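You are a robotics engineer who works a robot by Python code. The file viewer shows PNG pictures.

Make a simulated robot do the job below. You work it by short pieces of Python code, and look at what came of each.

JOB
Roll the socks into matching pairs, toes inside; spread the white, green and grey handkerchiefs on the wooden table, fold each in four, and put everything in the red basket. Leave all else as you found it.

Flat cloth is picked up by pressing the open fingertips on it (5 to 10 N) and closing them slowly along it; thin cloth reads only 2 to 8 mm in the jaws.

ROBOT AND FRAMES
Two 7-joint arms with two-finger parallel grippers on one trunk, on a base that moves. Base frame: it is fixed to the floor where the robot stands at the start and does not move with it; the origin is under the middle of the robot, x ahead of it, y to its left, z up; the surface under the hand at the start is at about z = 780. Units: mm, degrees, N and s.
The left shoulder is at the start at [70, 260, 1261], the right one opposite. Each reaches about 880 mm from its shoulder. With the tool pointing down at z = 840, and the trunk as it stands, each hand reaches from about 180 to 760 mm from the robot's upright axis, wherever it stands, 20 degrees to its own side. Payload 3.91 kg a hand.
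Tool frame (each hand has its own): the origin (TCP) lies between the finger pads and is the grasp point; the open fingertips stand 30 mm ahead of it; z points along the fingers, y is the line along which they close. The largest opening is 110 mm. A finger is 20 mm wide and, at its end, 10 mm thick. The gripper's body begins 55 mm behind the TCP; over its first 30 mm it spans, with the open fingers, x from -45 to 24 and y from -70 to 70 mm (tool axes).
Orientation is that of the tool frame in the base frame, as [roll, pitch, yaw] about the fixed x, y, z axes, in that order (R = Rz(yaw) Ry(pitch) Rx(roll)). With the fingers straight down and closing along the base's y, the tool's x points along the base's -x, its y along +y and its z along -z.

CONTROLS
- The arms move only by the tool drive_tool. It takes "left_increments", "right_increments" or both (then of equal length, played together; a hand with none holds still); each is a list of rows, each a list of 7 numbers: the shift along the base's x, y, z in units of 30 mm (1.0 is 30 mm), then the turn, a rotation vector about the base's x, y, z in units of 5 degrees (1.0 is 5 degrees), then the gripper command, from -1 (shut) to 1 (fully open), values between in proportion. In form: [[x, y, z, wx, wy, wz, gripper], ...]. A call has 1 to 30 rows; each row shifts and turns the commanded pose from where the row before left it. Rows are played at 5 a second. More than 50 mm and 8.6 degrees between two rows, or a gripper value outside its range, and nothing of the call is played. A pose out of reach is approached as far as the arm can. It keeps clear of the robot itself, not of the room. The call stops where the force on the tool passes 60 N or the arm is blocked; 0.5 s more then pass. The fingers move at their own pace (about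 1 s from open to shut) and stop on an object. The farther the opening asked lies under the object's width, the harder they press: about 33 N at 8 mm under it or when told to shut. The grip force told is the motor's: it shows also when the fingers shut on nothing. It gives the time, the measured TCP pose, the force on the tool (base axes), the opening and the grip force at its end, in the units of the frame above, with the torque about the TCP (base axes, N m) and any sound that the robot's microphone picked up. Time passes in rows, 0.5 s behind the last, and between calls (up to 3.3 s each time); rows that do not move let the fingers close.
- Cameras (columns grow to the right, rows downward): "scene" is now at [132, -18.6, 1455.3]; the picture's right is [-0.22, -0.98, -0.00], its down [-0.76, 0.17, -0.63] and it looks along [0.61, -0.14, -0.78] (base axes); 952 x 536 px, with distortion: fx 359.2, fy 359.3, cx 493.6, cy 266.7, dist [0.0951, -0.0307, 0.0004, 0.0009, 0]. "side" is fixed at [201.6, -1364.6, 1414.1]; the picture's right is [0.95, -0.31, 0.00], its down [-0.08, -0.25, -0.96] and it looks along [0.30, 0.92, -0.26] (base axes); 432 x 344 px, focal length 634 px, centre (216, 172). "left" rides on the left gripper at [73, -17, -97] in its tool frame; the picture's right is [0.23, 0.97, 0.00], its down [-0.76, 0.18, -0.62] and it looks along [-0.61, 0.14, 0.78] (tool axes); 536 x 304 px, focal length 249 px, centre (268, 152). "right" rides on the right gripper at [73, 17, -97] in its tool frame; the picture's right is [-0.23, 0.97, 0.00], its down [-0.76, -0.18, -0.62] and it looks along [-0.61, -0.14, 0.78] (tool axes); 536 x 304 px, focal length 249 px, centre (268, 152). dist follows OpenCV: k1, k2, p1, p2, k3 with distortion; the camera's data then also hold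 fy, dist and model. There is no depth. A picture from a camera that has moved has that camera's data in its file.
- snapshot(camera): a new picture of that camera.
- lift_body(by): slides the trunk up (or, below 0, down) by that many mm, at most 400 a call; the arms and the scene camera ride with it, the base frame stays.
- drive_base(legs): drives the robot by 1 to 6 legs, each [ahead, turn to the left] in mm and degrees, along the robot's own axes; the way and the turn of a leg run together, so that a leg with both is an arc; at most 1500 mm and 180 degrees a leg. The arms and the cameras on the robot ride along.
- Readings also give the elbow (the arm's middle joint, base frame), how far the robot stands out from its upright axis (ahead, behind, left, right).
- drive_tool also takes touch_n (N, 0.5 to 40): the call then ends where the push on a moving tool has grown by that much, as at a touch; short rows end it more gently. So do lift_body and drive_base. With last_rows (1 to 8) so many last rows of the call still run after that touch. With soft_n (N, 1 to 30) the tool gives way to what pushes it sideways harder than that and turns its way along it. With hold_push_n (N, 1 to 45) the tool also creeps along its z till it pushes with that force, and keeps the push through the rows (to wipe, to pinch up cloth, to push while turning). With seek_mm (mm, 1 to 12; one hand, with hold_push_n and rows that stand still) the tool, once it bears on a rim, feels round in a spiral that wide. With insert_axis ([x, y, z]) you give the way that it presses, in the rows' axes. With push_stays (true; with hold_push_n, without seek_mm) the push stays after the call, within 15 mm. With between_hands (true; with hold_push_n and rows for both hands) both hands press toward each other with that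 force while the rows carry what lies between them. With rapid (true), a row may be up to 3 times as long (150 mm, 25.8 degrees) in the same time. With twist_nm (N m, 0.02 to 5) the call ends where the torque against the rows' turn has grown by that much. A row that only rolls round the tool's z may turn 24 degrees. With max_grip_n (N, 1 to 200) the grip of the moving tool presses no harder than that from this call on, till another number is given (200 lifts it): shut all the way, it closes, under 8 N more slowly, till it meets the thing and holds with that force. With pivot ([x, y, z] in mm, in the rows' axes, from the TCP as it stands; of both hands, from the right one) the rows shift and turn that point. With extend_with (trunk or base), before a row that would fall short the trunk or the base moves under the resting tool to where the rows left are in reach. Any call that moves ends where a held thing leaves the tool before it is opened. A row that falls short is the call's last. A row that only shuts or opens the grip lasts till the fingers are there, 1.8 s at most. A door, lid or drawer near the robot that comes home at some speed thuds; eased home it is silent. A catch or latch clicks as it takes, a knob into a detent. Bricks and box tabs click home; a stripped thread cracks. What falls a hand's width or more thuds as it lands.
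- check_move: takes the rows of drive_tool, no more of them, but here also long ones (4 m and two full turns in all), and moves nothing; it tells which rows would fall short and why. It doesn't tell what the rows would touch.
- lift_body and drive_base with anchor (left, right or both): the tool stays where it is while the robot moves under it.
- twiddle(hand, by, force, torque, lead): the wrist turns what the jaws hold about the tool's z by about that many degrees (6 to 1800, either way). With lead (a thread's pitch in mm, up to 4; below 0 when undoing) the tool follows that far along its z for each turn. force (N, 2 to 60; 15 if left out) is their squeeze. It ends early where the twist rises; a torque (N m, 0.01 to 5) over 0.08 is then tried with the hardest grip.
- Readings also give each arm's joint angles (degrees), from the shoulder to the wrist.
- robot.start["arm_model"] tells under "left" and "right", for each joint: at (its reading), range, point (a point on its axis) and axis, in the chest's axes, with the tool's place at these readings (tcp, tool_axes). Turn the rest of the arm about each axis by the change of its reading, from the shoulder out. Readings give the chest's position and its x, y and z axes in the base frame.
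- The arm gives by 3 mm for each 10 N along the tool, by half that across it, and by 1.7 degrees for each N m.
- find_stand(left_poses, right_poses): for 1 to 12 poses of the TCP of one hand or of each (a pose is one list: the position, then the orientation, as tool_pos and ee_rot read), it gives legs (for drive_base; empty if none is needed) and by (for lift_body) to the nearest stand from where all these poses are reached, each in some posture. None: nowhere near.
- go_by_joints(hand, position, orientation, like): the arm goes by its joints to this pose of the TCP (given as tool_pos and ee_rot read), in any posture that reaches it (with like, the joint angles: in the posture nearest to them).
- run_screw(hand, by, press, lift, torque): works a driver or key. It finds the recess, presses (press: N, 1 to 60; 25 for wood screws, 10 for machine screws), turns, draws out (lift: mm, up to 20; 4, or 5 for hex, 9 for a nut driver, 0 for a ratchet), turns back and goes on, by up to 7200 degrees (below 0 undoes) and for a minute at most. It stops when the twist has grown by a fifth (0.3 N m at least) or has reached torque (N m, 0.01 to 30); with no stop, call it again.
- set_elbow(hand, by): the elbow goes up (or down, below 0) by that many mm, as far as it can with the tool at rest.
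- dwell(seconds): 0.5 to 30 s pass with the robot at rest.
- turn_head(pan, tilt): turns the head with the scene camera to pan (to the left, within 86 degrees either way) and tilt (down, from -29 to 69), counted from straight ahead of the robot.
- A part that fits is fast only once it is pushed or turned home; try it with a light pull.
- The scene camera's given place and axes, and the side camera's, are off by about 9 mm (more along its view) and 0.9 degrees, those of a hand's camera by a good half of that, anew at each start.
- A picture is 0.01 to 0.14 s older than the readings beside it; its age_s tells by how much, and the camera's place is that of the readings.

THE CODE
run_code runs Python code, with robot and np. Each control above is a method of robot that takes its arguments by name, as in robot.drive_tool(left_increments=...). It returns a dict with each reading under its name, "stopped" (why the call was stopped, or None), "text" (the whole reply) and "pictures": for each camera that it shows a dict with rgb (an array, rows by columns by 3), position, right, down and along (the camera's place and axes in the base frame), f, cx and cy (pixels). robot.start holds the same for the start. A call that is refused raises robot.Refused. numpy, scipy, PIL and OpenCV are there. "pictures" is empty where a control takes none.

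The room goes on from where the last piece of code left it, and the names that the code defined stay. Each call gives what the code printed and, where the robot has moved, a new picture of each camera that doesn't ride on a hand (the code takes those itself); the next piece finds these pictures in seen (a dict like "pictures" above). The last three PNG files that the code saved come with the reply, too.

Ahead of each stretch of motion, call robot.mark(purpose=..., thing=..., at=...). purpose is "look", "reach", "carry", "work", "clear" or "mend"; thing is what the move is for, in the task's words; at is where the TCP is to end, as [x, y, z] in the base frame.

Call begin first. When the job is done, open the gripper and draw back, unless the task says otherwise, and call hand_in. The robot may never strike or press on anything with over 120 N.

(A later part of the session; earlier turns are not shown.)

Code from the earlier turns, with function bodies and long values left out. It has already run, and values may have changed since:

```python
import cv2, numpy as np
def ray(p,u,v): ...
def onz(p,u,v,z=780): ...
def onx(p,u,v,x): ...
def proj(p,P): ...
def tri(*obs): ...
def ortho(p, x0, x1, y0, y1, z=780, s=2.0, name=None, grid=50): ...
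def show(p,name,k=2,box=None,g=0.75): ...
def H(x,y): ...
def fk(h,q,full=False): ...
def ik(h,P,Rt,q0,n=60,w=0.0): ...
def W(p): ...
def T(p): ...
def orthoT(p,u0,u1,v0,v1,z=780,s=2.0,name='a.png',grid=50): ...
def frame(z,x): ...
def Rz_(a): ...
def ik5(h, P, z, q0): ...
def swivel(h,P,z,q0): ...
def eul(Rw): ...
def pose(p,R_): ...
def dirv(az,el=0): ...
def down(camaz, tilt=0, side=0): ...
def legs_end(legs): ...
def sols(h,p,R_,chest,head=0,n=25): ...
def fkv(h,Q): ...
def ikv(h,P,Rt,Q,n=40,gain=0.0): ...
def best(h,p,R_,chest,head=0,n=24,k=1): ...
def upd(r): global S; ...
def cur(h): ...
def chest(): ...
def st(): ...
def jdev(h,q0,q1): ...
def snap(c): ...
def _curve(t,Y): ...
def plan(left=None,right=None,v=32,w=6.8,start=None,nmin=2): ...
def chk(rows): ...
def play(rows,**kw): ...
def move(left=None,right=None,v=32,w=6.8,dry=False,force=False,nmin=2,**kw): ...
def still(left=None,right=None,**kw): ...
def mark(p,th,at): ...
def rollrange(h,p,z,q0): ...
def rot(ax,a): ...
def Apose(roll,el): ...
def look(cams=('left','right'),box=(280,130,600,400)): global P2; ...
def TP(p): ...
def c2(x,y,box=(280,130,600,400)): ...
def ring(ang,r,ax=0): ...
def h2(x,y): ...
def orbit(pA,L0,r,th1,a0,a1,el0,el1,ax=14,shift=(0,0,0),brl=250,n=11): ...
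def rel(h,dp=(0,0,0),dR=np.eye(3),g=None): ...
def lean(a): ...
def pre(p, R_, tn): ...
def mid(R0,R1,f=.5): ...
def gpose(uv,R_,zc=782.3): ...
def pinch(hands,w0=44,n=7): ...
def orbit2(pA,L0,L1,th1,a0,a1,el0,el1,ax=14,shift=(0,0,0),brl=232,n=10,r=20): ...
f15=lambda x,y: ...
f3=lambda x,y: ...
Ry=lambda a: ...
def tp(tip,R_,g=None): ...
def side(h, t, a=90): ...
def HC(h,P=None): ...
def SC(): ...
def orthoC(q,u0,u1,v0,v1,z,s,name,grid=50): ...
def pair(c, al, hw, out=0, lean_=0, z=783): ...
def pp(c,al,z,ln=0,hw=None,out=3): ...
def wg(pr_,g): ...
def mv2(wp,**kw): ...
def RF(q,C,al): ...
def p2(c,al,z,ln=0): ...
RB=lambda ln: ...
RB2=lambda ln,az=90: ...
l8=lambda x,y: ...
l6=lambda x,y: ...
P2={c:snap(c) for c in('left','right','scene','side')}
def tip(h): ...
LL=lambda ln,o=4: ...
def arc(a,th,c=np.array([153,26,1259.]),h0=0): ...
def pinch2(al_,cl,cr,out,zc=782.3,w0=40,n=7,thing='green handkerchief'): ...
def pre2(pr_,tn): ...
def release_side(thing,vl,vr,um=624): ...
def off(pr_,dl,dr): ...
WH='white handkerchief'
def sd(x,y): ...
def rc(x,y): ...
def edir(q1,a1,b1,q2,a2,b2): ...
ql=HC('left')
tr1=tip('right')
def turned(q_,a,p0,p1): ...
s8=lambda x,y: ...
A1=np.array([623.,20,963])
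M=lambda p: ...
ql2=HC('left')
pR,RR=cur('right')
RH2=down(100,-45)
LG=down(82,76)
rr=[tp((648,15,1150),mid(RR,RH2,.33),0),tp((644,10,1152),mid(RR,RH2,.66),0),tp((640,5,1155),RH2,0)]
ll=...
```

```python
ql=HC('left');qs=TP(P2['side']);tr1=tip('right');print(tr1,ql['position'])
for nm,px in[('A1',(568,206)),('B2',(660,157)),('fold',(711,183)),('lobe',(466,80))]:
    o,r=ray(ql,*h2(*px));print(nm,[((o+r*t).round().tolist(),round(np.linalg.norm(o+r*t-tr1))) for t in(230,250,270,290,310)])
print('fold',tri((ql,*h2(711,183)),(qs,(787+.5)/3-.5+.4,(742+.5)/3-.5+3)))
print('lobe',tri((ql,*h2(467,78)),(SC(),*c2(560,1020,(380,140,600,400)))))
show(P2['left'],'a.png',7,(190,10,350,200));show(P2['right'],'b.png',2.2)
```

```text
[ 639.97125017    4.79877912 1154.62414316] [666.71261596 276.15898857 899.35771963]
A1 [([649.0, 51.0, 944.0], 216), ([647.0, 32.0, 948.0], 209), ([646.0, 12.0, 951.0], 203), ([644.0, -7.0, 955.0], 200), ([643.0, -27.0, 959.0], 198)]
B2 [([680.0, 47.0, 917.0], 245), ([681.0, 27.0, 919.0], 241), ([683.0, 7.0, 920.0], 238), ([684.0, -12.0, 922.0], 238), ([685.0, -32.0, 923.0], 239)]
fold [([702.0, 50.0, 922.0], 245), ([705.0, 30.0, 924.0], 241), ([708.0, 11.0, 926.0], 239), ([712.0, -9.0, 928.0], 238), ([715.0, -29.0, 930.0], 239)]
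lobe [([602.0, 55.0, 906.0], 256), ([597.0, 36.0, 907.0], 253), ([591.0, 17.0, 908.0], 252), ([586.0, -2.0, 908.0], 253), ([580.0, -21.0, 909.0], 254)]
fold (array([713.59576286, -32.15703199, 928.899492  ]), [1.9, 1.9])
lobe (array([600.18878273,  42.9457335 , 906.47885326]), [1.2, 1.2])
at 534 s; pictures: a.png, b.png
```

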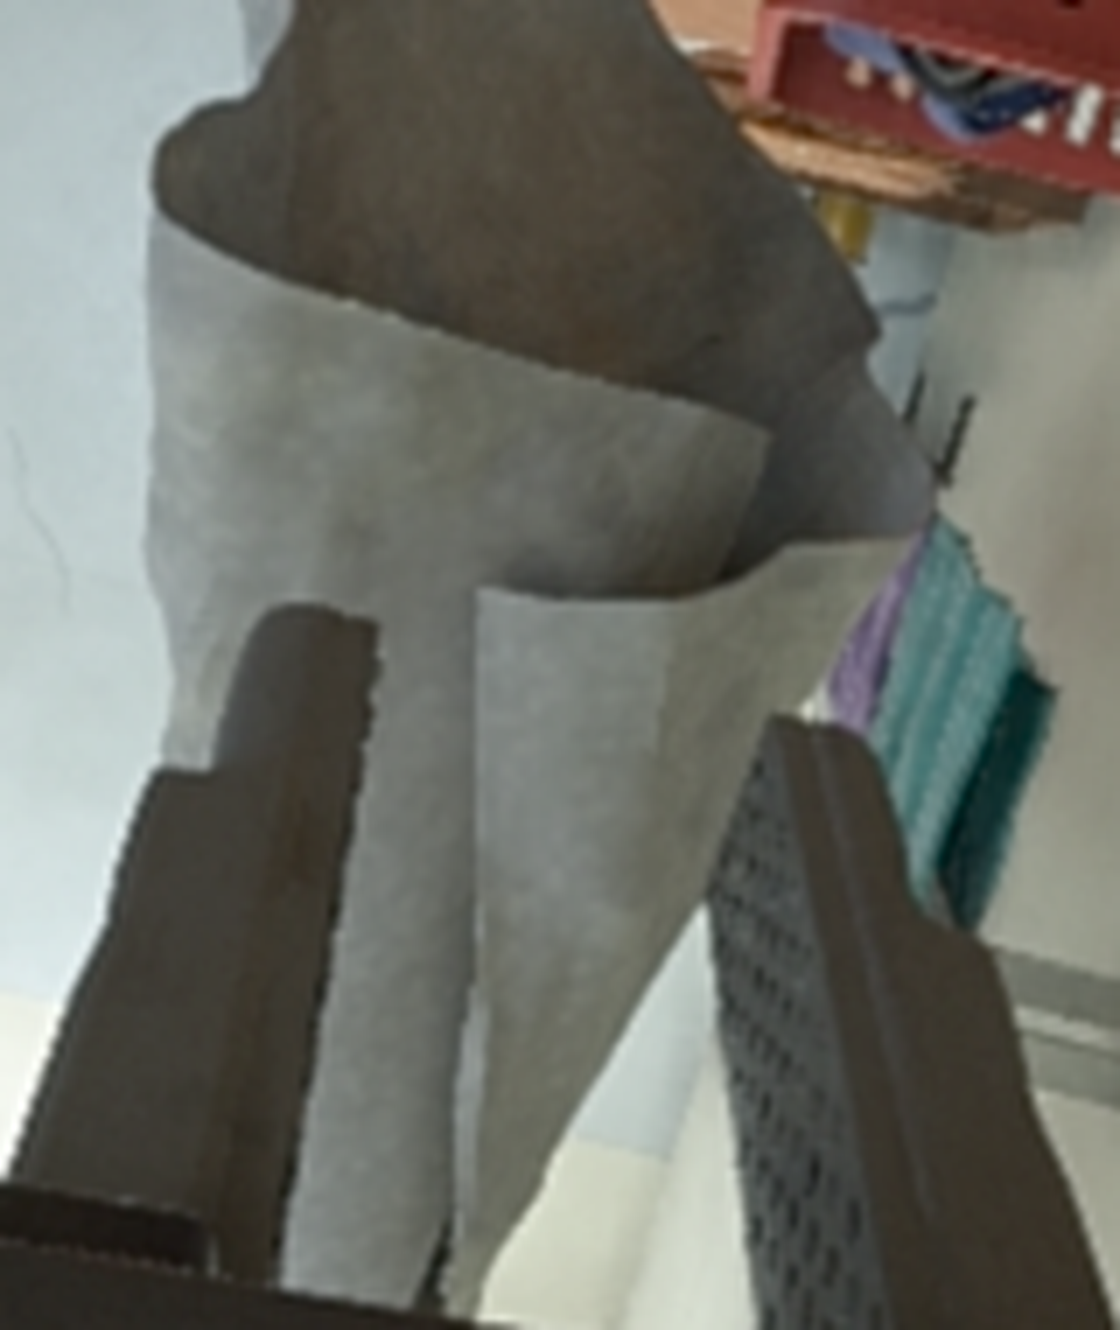

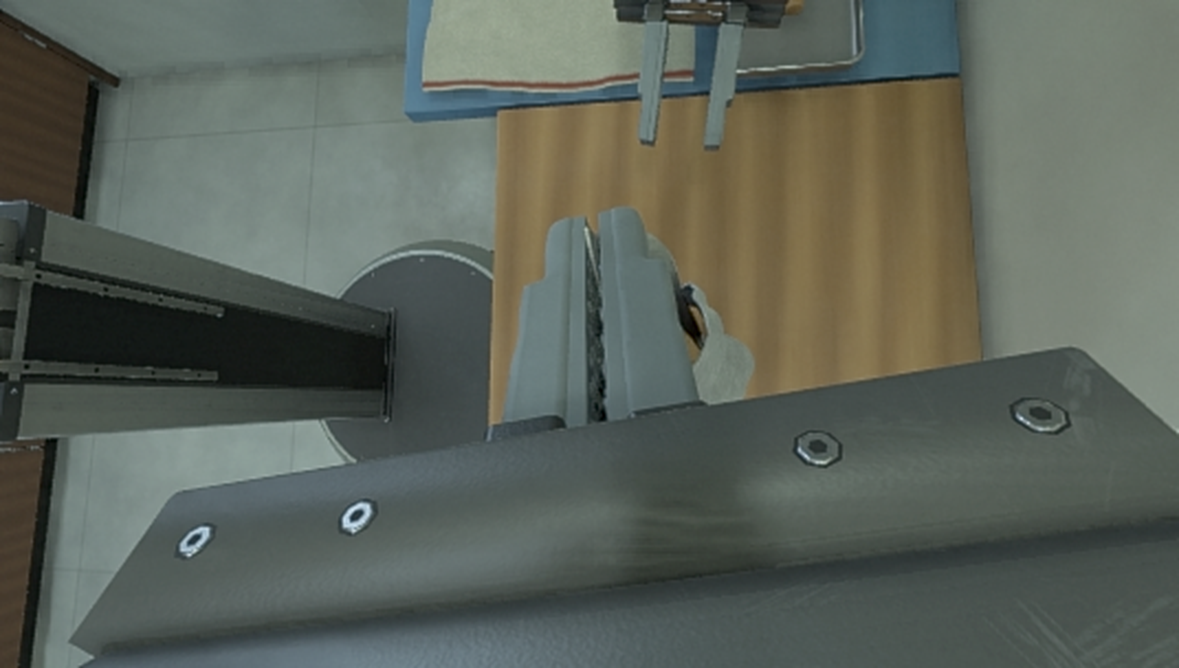

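```python
qr=HC('right')
o,r=ray(ql,*h2(568,206))
for t in(230,250,270,290,310):print('A1',(o+r*t).round(),proj(qr,o+r*t).round(1))
o,r=ray(ql,*h2(660,157))
for t in(230,250,270,290,310):print('B2',(o+r*t).round(),proj(qr,o+r*t).round(1))
show(P2['right'],'a.png',11,(270,90,360,190),10)
```

```text
A1 [649.  51. 944.] [[301.9 117.7]]
A1 [647.  32. 948.] [[300.7 130.7]]
A1 [646.  12. 951.] [[299.5 144.2]]
A1 [644.  -7. 955.] [[298.2 158.1]]
A1 [643. -27. 959.] [[296.9 172.5]]
B2 [680.  47. 917.] [[323.4 123.9]]
B2 [681.  27. 919.] [[324.4 136.7]]
B2 [683.   7. 920.] [[325.4 149.9]]
B2 [684. -12. 922.] [[326.4 163.2]]
B2 [685. -32. 923.] [[327.4 176.9]]
at 534 s; pictures: a.png
```

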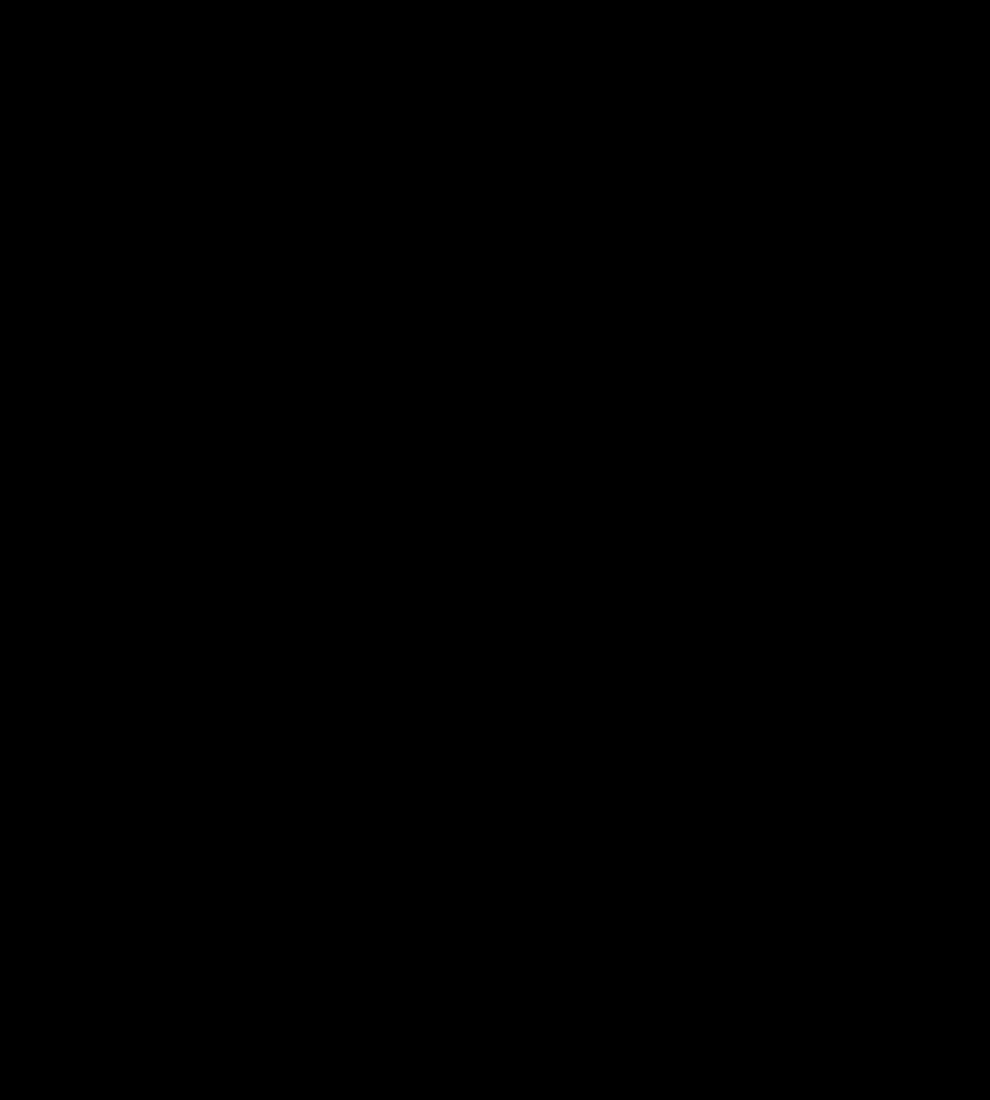

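```python
show(P2['right'],'a.png',11,(270,90,360,190))
```

```text
at 534 s; pictures: a.png
```

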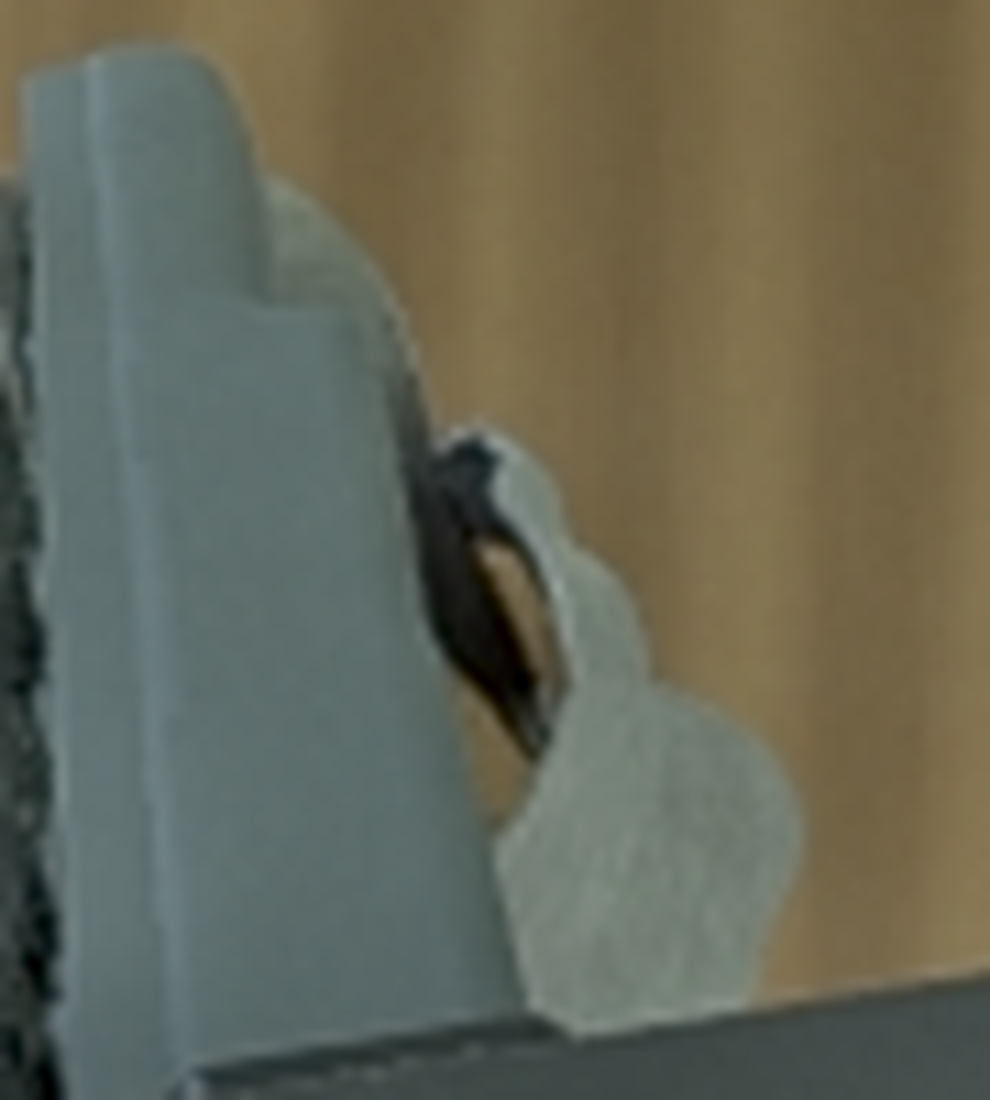

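```python
LG=down(99,76);so=np.array([652.,30,961])-48*LG[:,2]
mark('mend',WH,so-30*LG[:,2])
PA=dict(P2)
move(left=[tp((652,105,960),mid(cur('left')[1],LG,.6),36),tp(so,LG,38)],v=18)
st();look(('left','side'),box=None);ql2=HC('left');show(P2['left'],'b.png',6,(170,0,370,200))
```

```text
> left joints allow a turn about the tool's z of: [240.0, -120.0]
t 535.3 stopped None chest [ 153.   26. 1259.] 0.1
  left [640.1 105.2 980. ] z [ 0.15 -0.96 -0.25] x [-0.04  0.24 -0.97] F [ 0.2 -0.5  0.3] open 36.3 grip 0.0 q [65, 47, -98, 109, -3, 14, 60] elb [ 474.  544. 1138.]
  right [ 643.6  -16.  1175.8] z [-0.12  0.7  -0.71] x [-0.13  0.7   0.71] F [-0.5 -0.8 -0.5] open 1.9 grip 32.7 q [119, 30, -116, 108, -24, 31, -92] elb [ 527. -401. 1412.]
at 535 s; pictures: scene, side, a.png, b.png
```

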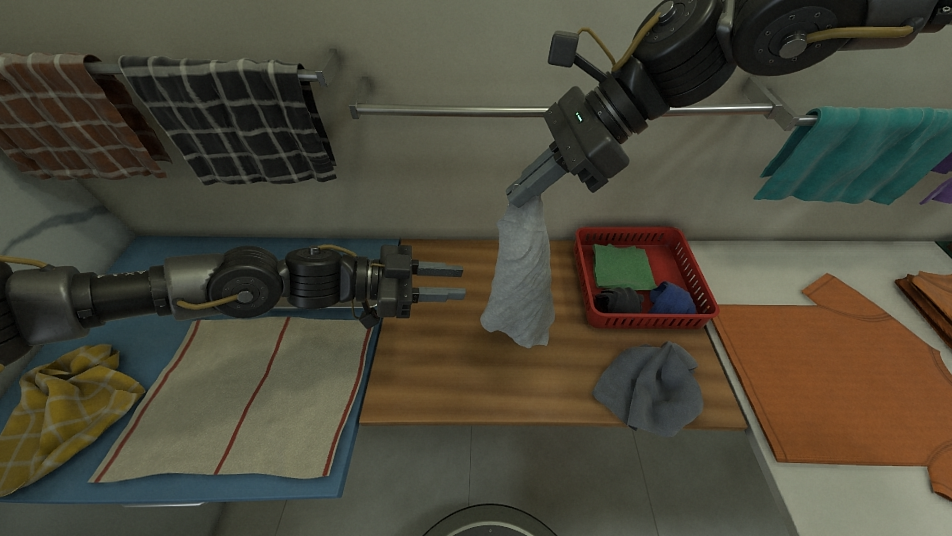

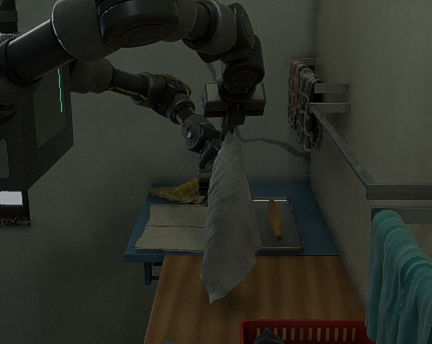

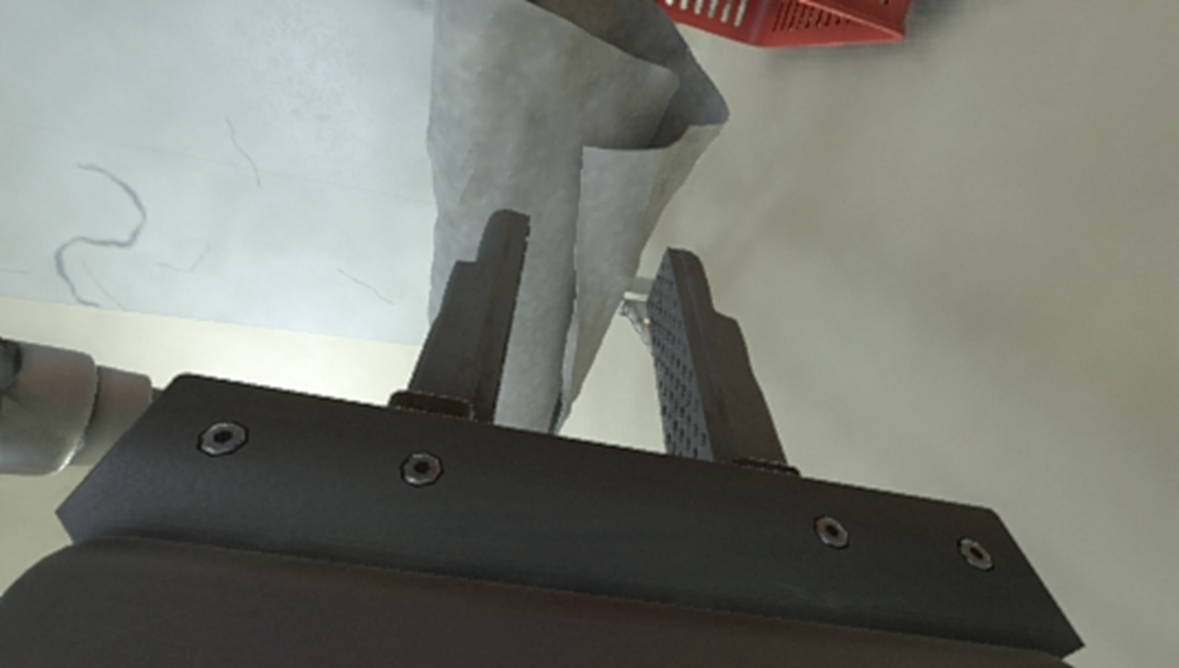

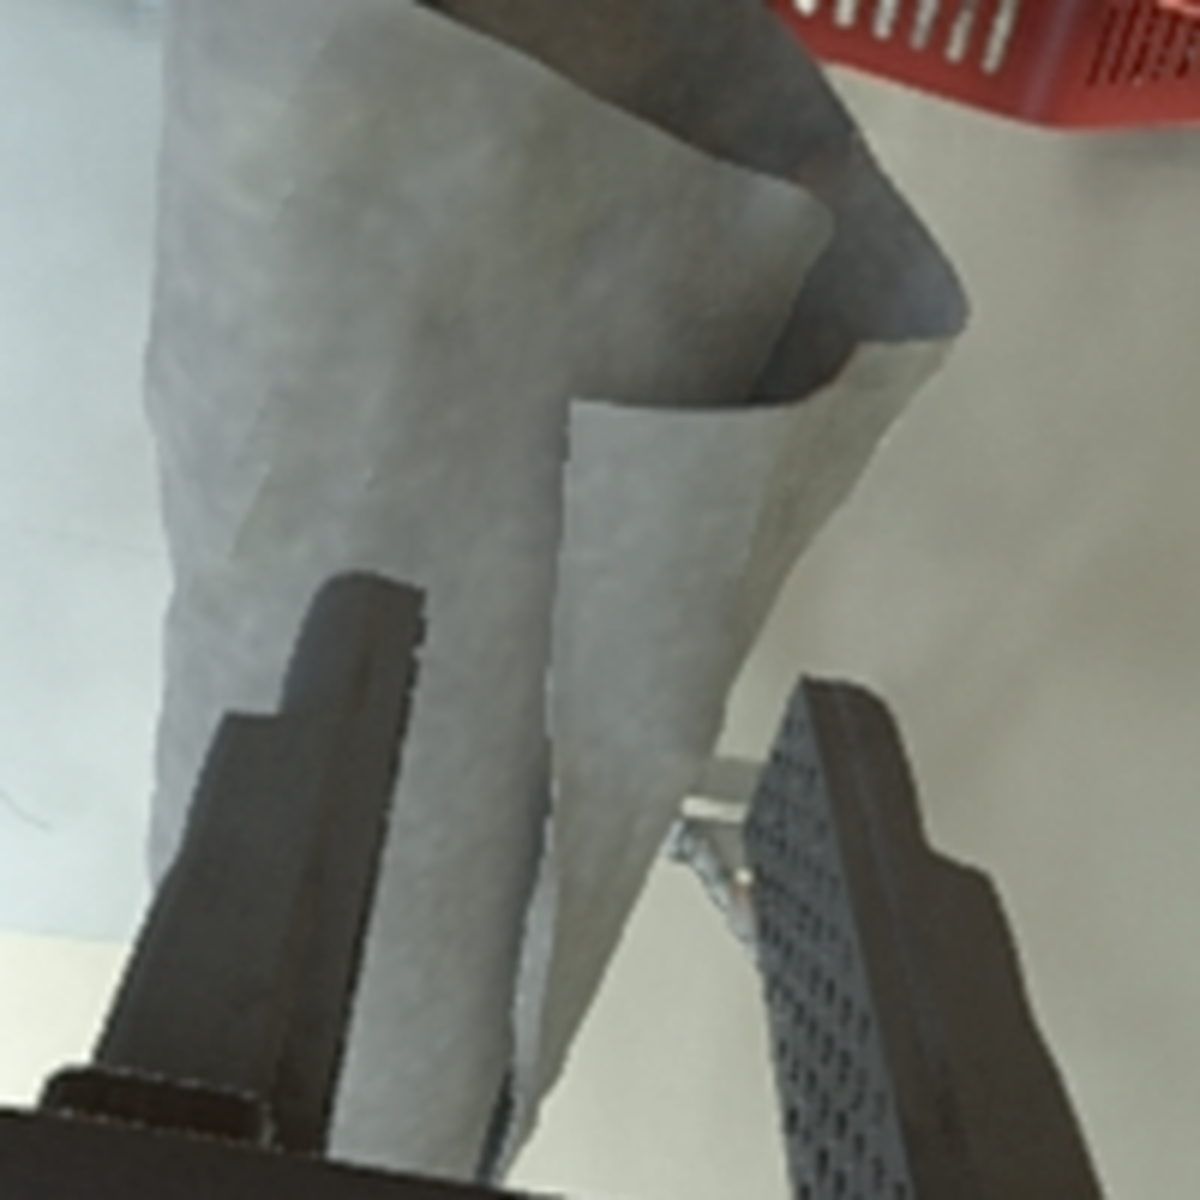

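```python
a7=lambda x,y:(190+(x+.5)/7-.5,10+(y+.5)/7-.5)
b6=lambda x,y:(170+(x+.5)/6-.5,(y+.5)/6-.5)
def curve3(qa,A,qb,B,ns=60):
    A=np.array(A);B=np.array(B);out=[]
    tt=np.linspace(0,len(A)-1,ns*5);Ai=np.c_[np.interp(tt,range(len(A)),A[:,0]),np.interp(tt,range(len(A)),A[:,1])]
    for b in B:
        r=min(((tri((qa,*a),(qb,*b))) for a in Ai),key=lambda t:t[1][0]+1e-3*np.random.rand());out.append(r)
    return out
print('A1',tri((ql,*a7(477,587)),(ql2,*b6(570,400))))
print('B2',tri((ql,*a7(770,432)),(ql2,*b6(832,218))))
print('kink',tri((ql,*a7(790,544)),(ql2,*b6(855,344))))
print('fold',tri((ql,*a7(930,520)),(ql2,*b6(965,318))))
for X,er in curve3(ql,[a7(*p) for p in[(477,587),(540,598),(600,600),(680,597),(735,580),(790,544),(915,535)]],ql2,[b6(*p) for p in[(620,404),(700,409),(790,402),(830,380)]]):print('outer',X.round(),er)
for X,er in curve3(ql,[a7(*p) for p in[(160,210),(210,248),(280,280),(400,316),(550,365),(690,400),(770,432)]],ql2,[b6(*p) for p in[(415,2),(500,42),(600,100),(720,160),(795,185)]]):print('inner',X.round(),er)
print(tip('left'))
```

```text
A1 (array([646.5651548 ,  25.48290384, 948.93443952]), [0.1, 0.1])
B2 (array([ 6.82975733e+02, -2.46853685e-01,  9.20986471e+02]), [0.0, 0.0])
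kink (array([690.12648106,   2.4476004 , 935.7859957 ]), [0.1, 0.1])
fold (array([711.69434348, -11.13611817, 928.92298519]), [0.1, 0.1])
outer [ 695. -139.  962.] [0.0, 0.0]
outer [681. -31. 951.] [0.0, 0.0]
outer [675.  24. 944.] [0.0, 0.0]
outer [657.  80. 938.] [0.0, 0.0]
inner [620.  42. 914.] [0.0, 0.0]
inner [629.  37. 915.] [0.0, 0.0]
inner [643.  26. 917.] [0.0, 0.0]
inner [662.  11. 918.] [0.0, 0.0]
inner [673.  11. 919.] [0.0, 0.0]
[644.64397147  76.52035818 972.64082326]
at 535 s; pictures: none, as the robot has not moved
```

```python
A1=np.array([646.6,25.5,949.]);LG=down(121,77);yo=dirv(31);w0=36.3
c0=A1+(w0/2-7)*yo+[0,0,12]
wp=[tp(c0-42*LG[:,2]+6*yo,mid(cur('left')[1],LG,.7),36),tp(c0-20*LG[:,2]+2*yo,LG,36),tp(c0+4*LG[:,2],LG,36),tp(c0+19*LG[:,2]+2*yo,LG,36)]
mark('mend',WH,wp[-1][0])
move(left=wp,v=11,w=5)
st();look(('left','right'),box=(420,200,580,380));show(P2['left'],'b.png',6,(170,0,370,200))
```

```text
> left joints allow a turn about the tool's z of: [240.0, -120.0]
t 537.6 stopped None chest [ 153.   26. 1259.] 0.1
  left [652.   42.1 963.1] z [ 0.5  -0.84 -0.22] x [-0.12  0.19 -0.97] F [-0.2 -0.7  0.2] open 36.3 grip 0.0 q [54, 38, -94, 114, 11, -19, 56] elb [ 478.  494. 1071.]
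  right [ 643.6  -16.  1175.8] z [-0.12  0.7  -0.71] x [-0.13  0.7   0.71] F [-0.1 -1.1 -0.6] open 1.9 grip 32.9 q [119, 30, -116, 108, -24, 31, -92] elb [ 527. -401. 1412.]
at 538 s; pictures: scene, side, a.png, c.png, b.png
```

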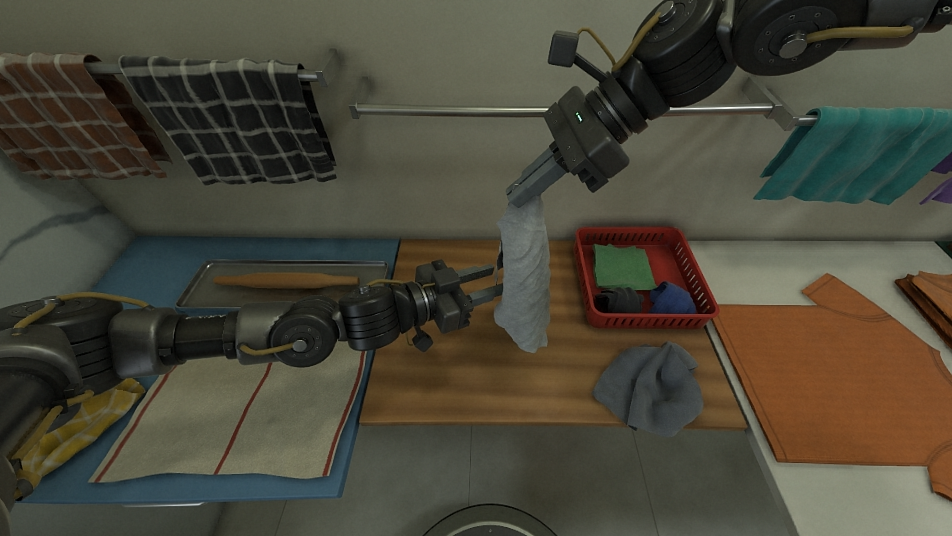

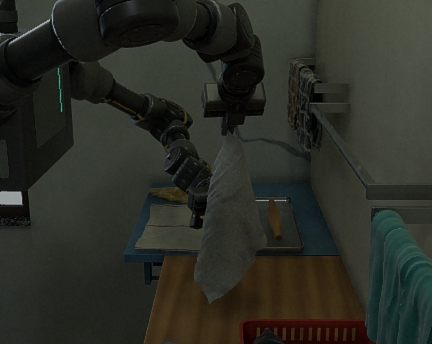

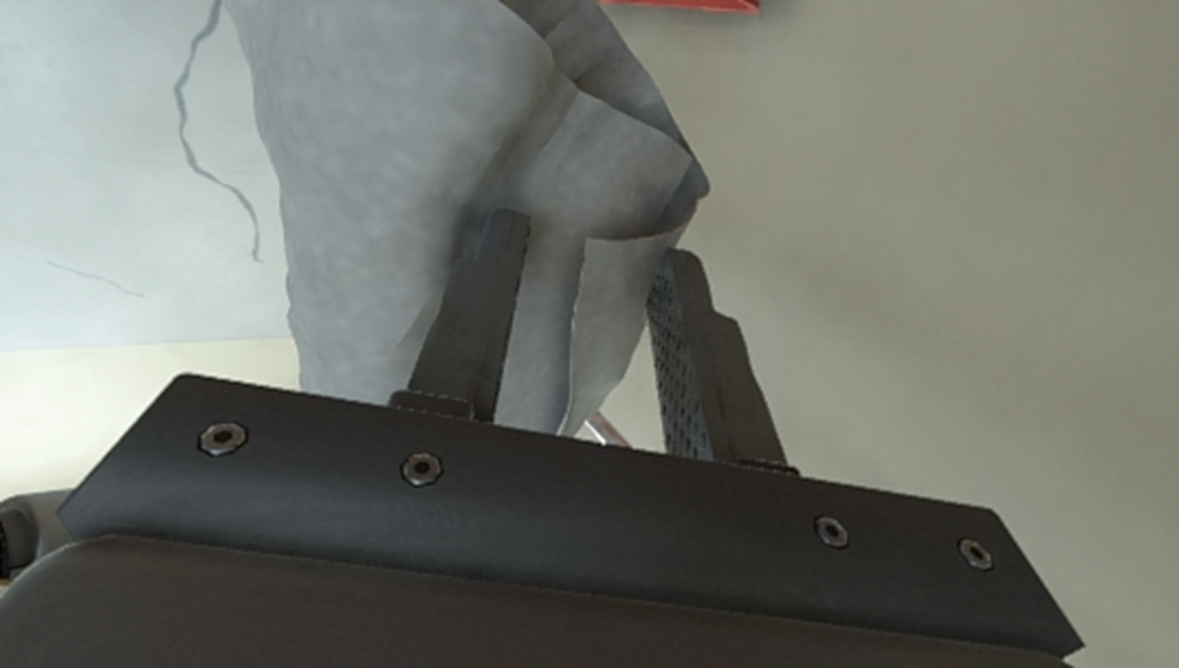

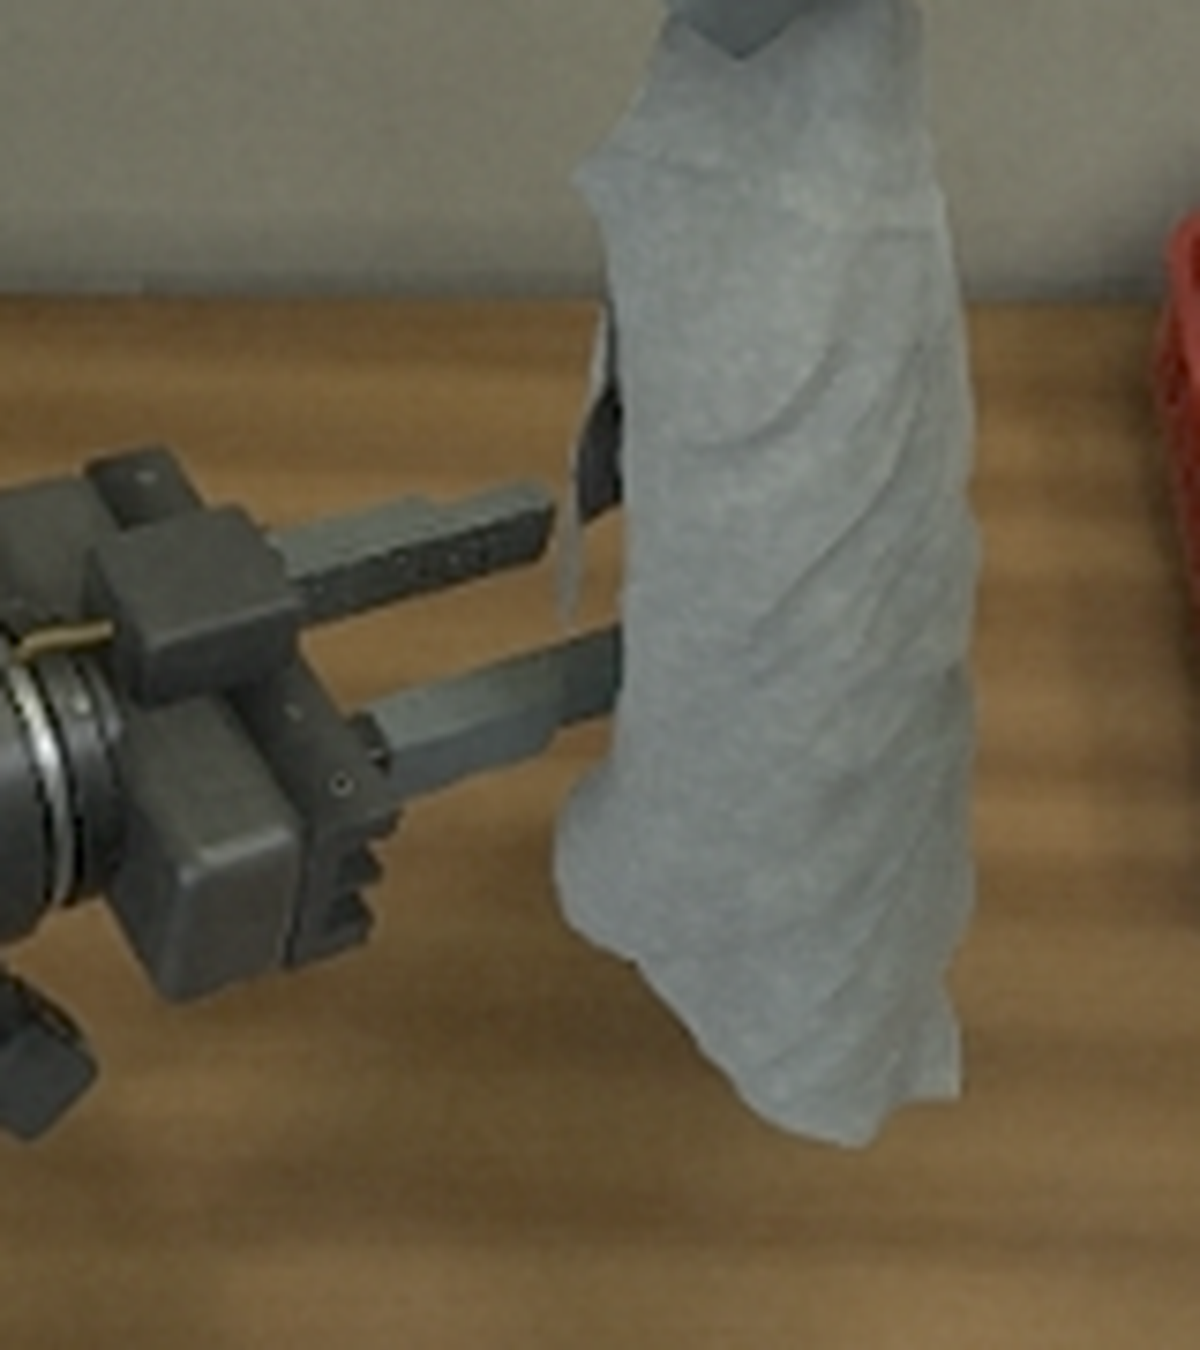

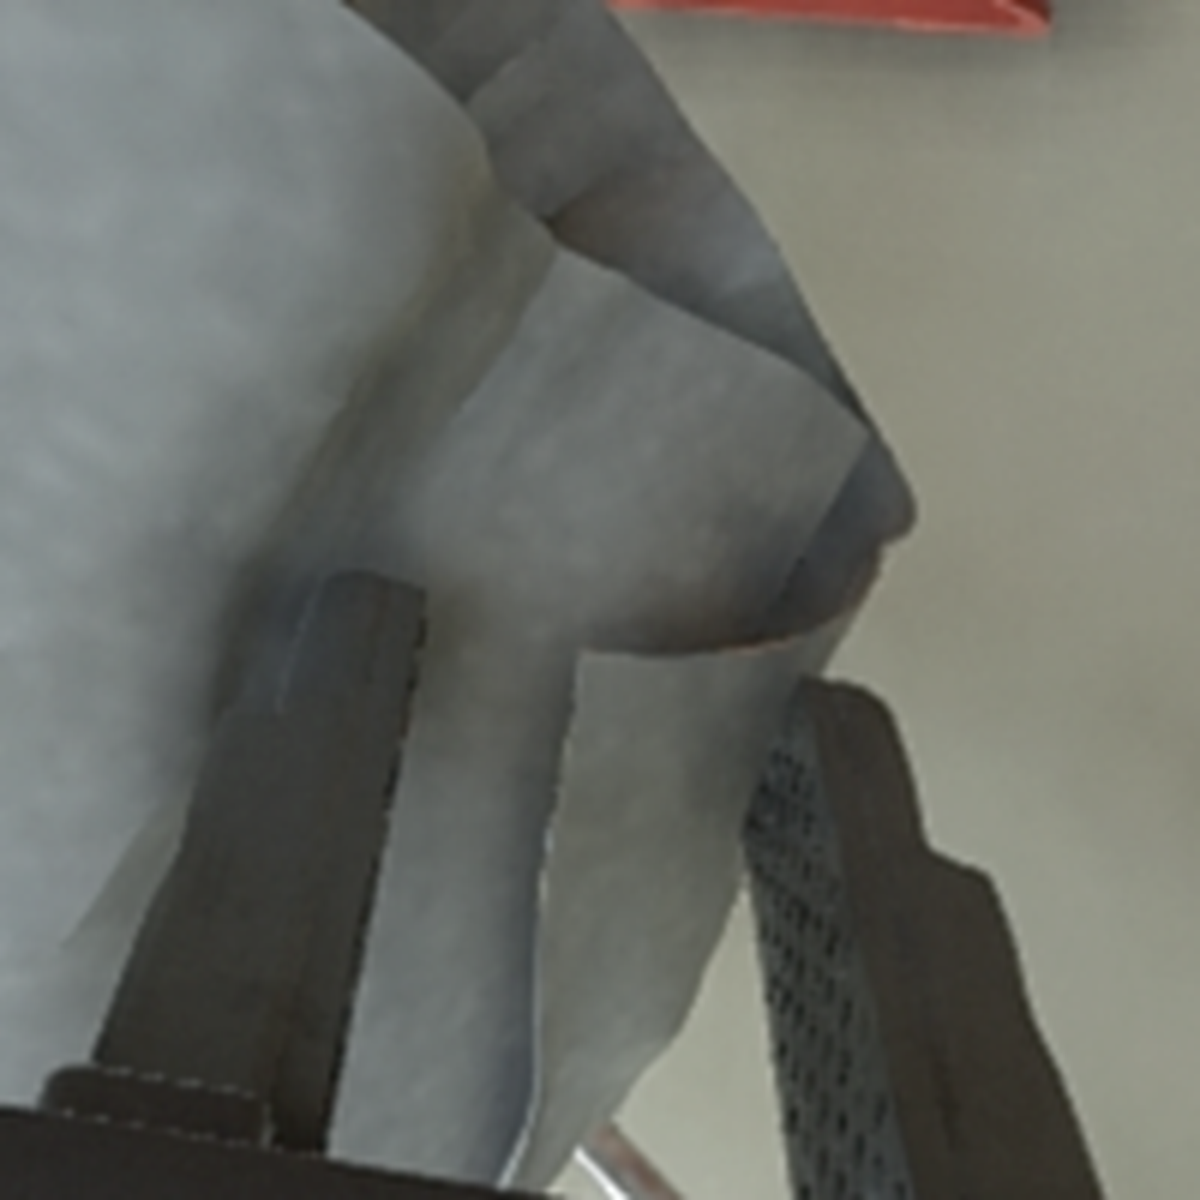

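```python
ql3=HC('left');X,er=tri((ql3,*b6(580,648)),(SC(),*c2(570,625,(420,200,580,380))));p,R_=cur('left');print(X,er,(R_.T@(X-tip('left'))).round(1))
X2,er=tri((ql3,*b6(868,432)),(ql2,*b6(832,218)));print('B2?',X2,er)
for t in(105,115,125,135,145):
    o,r=ray(ql3,*b6(580,648));print(t,(R_.T@(o+r*t-tip('left'))).round(1),(o+r*t).round())
```

```text
[661.59407061  19.36714846 949.40992581] [0.9, 0.9] [ 7.8 -3.4 -3.1]
B2? [668.22029909  39.73020356 923.22539138] [0.2, 0.2]
105 [ 25.   -7.9 -34.5] [640.  47. 940.]
115 [ 20.4  -6.8 -25.7] [646.  39. 942.]
125 [ 15.7  -5.8 -16.9] [652.  31. 945.]
135 [11.1 -4.8 -8.1] [657.  24. 947.]
145 [ 6.4 -3.8  0.7] [663.  16. 950.]
at 538 s; pictures: none, as the robot has not moved
```

```python
t0=tip('left')
move(left=[tp(t0+R_@[-1,8,8],R_,41),tp(t0+R_@[-2,13,18],R_,42)],v=8)
move(left=[tp(t0+R_@[-2,9,19],R_,24),tp(t0+R_@[-2,5,19],R_,0)],v=3);still(left=[0])
st();look(('left','right'),box=(420,200,580,380));show(P2['left'],'b.png',6,(170,0,370,200))
```

```text
> left joints allow a turn about the tool's z of: [240.0, -120.0]
  > left joints allow a turn about the tool's z of: [240.0, -120.0]
  > left joints allow a turn about the tool's z of: [240.0, -120.0]
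t 540.9 stopped None chest [ 153.   26. 1259.] 0.1
  left [666.   28.4 960.5] z [ 0.5  -0.84 -0.22] x [-0.12  0.19 -0.97] F [-0.1 -0.7  0. ] open 1.9 grip 33.3 q [55, 35, -95, 111, 11, -18, 57] elb [ 490.  479. 1071.]
  right [ 643.7  -16.2 1175.7] z [-0.12  0.7  -0.71] x [-0.13  0.69  0.71] F [-0.  -1.2 -0.8] open 1.9 grip 33.0 q [119, 30, -116, 108, -24, 31, -92] elb [ 527. -401. 1412.]
at 541 s; pictures: scene, side, a.png, c.png, b.png
```

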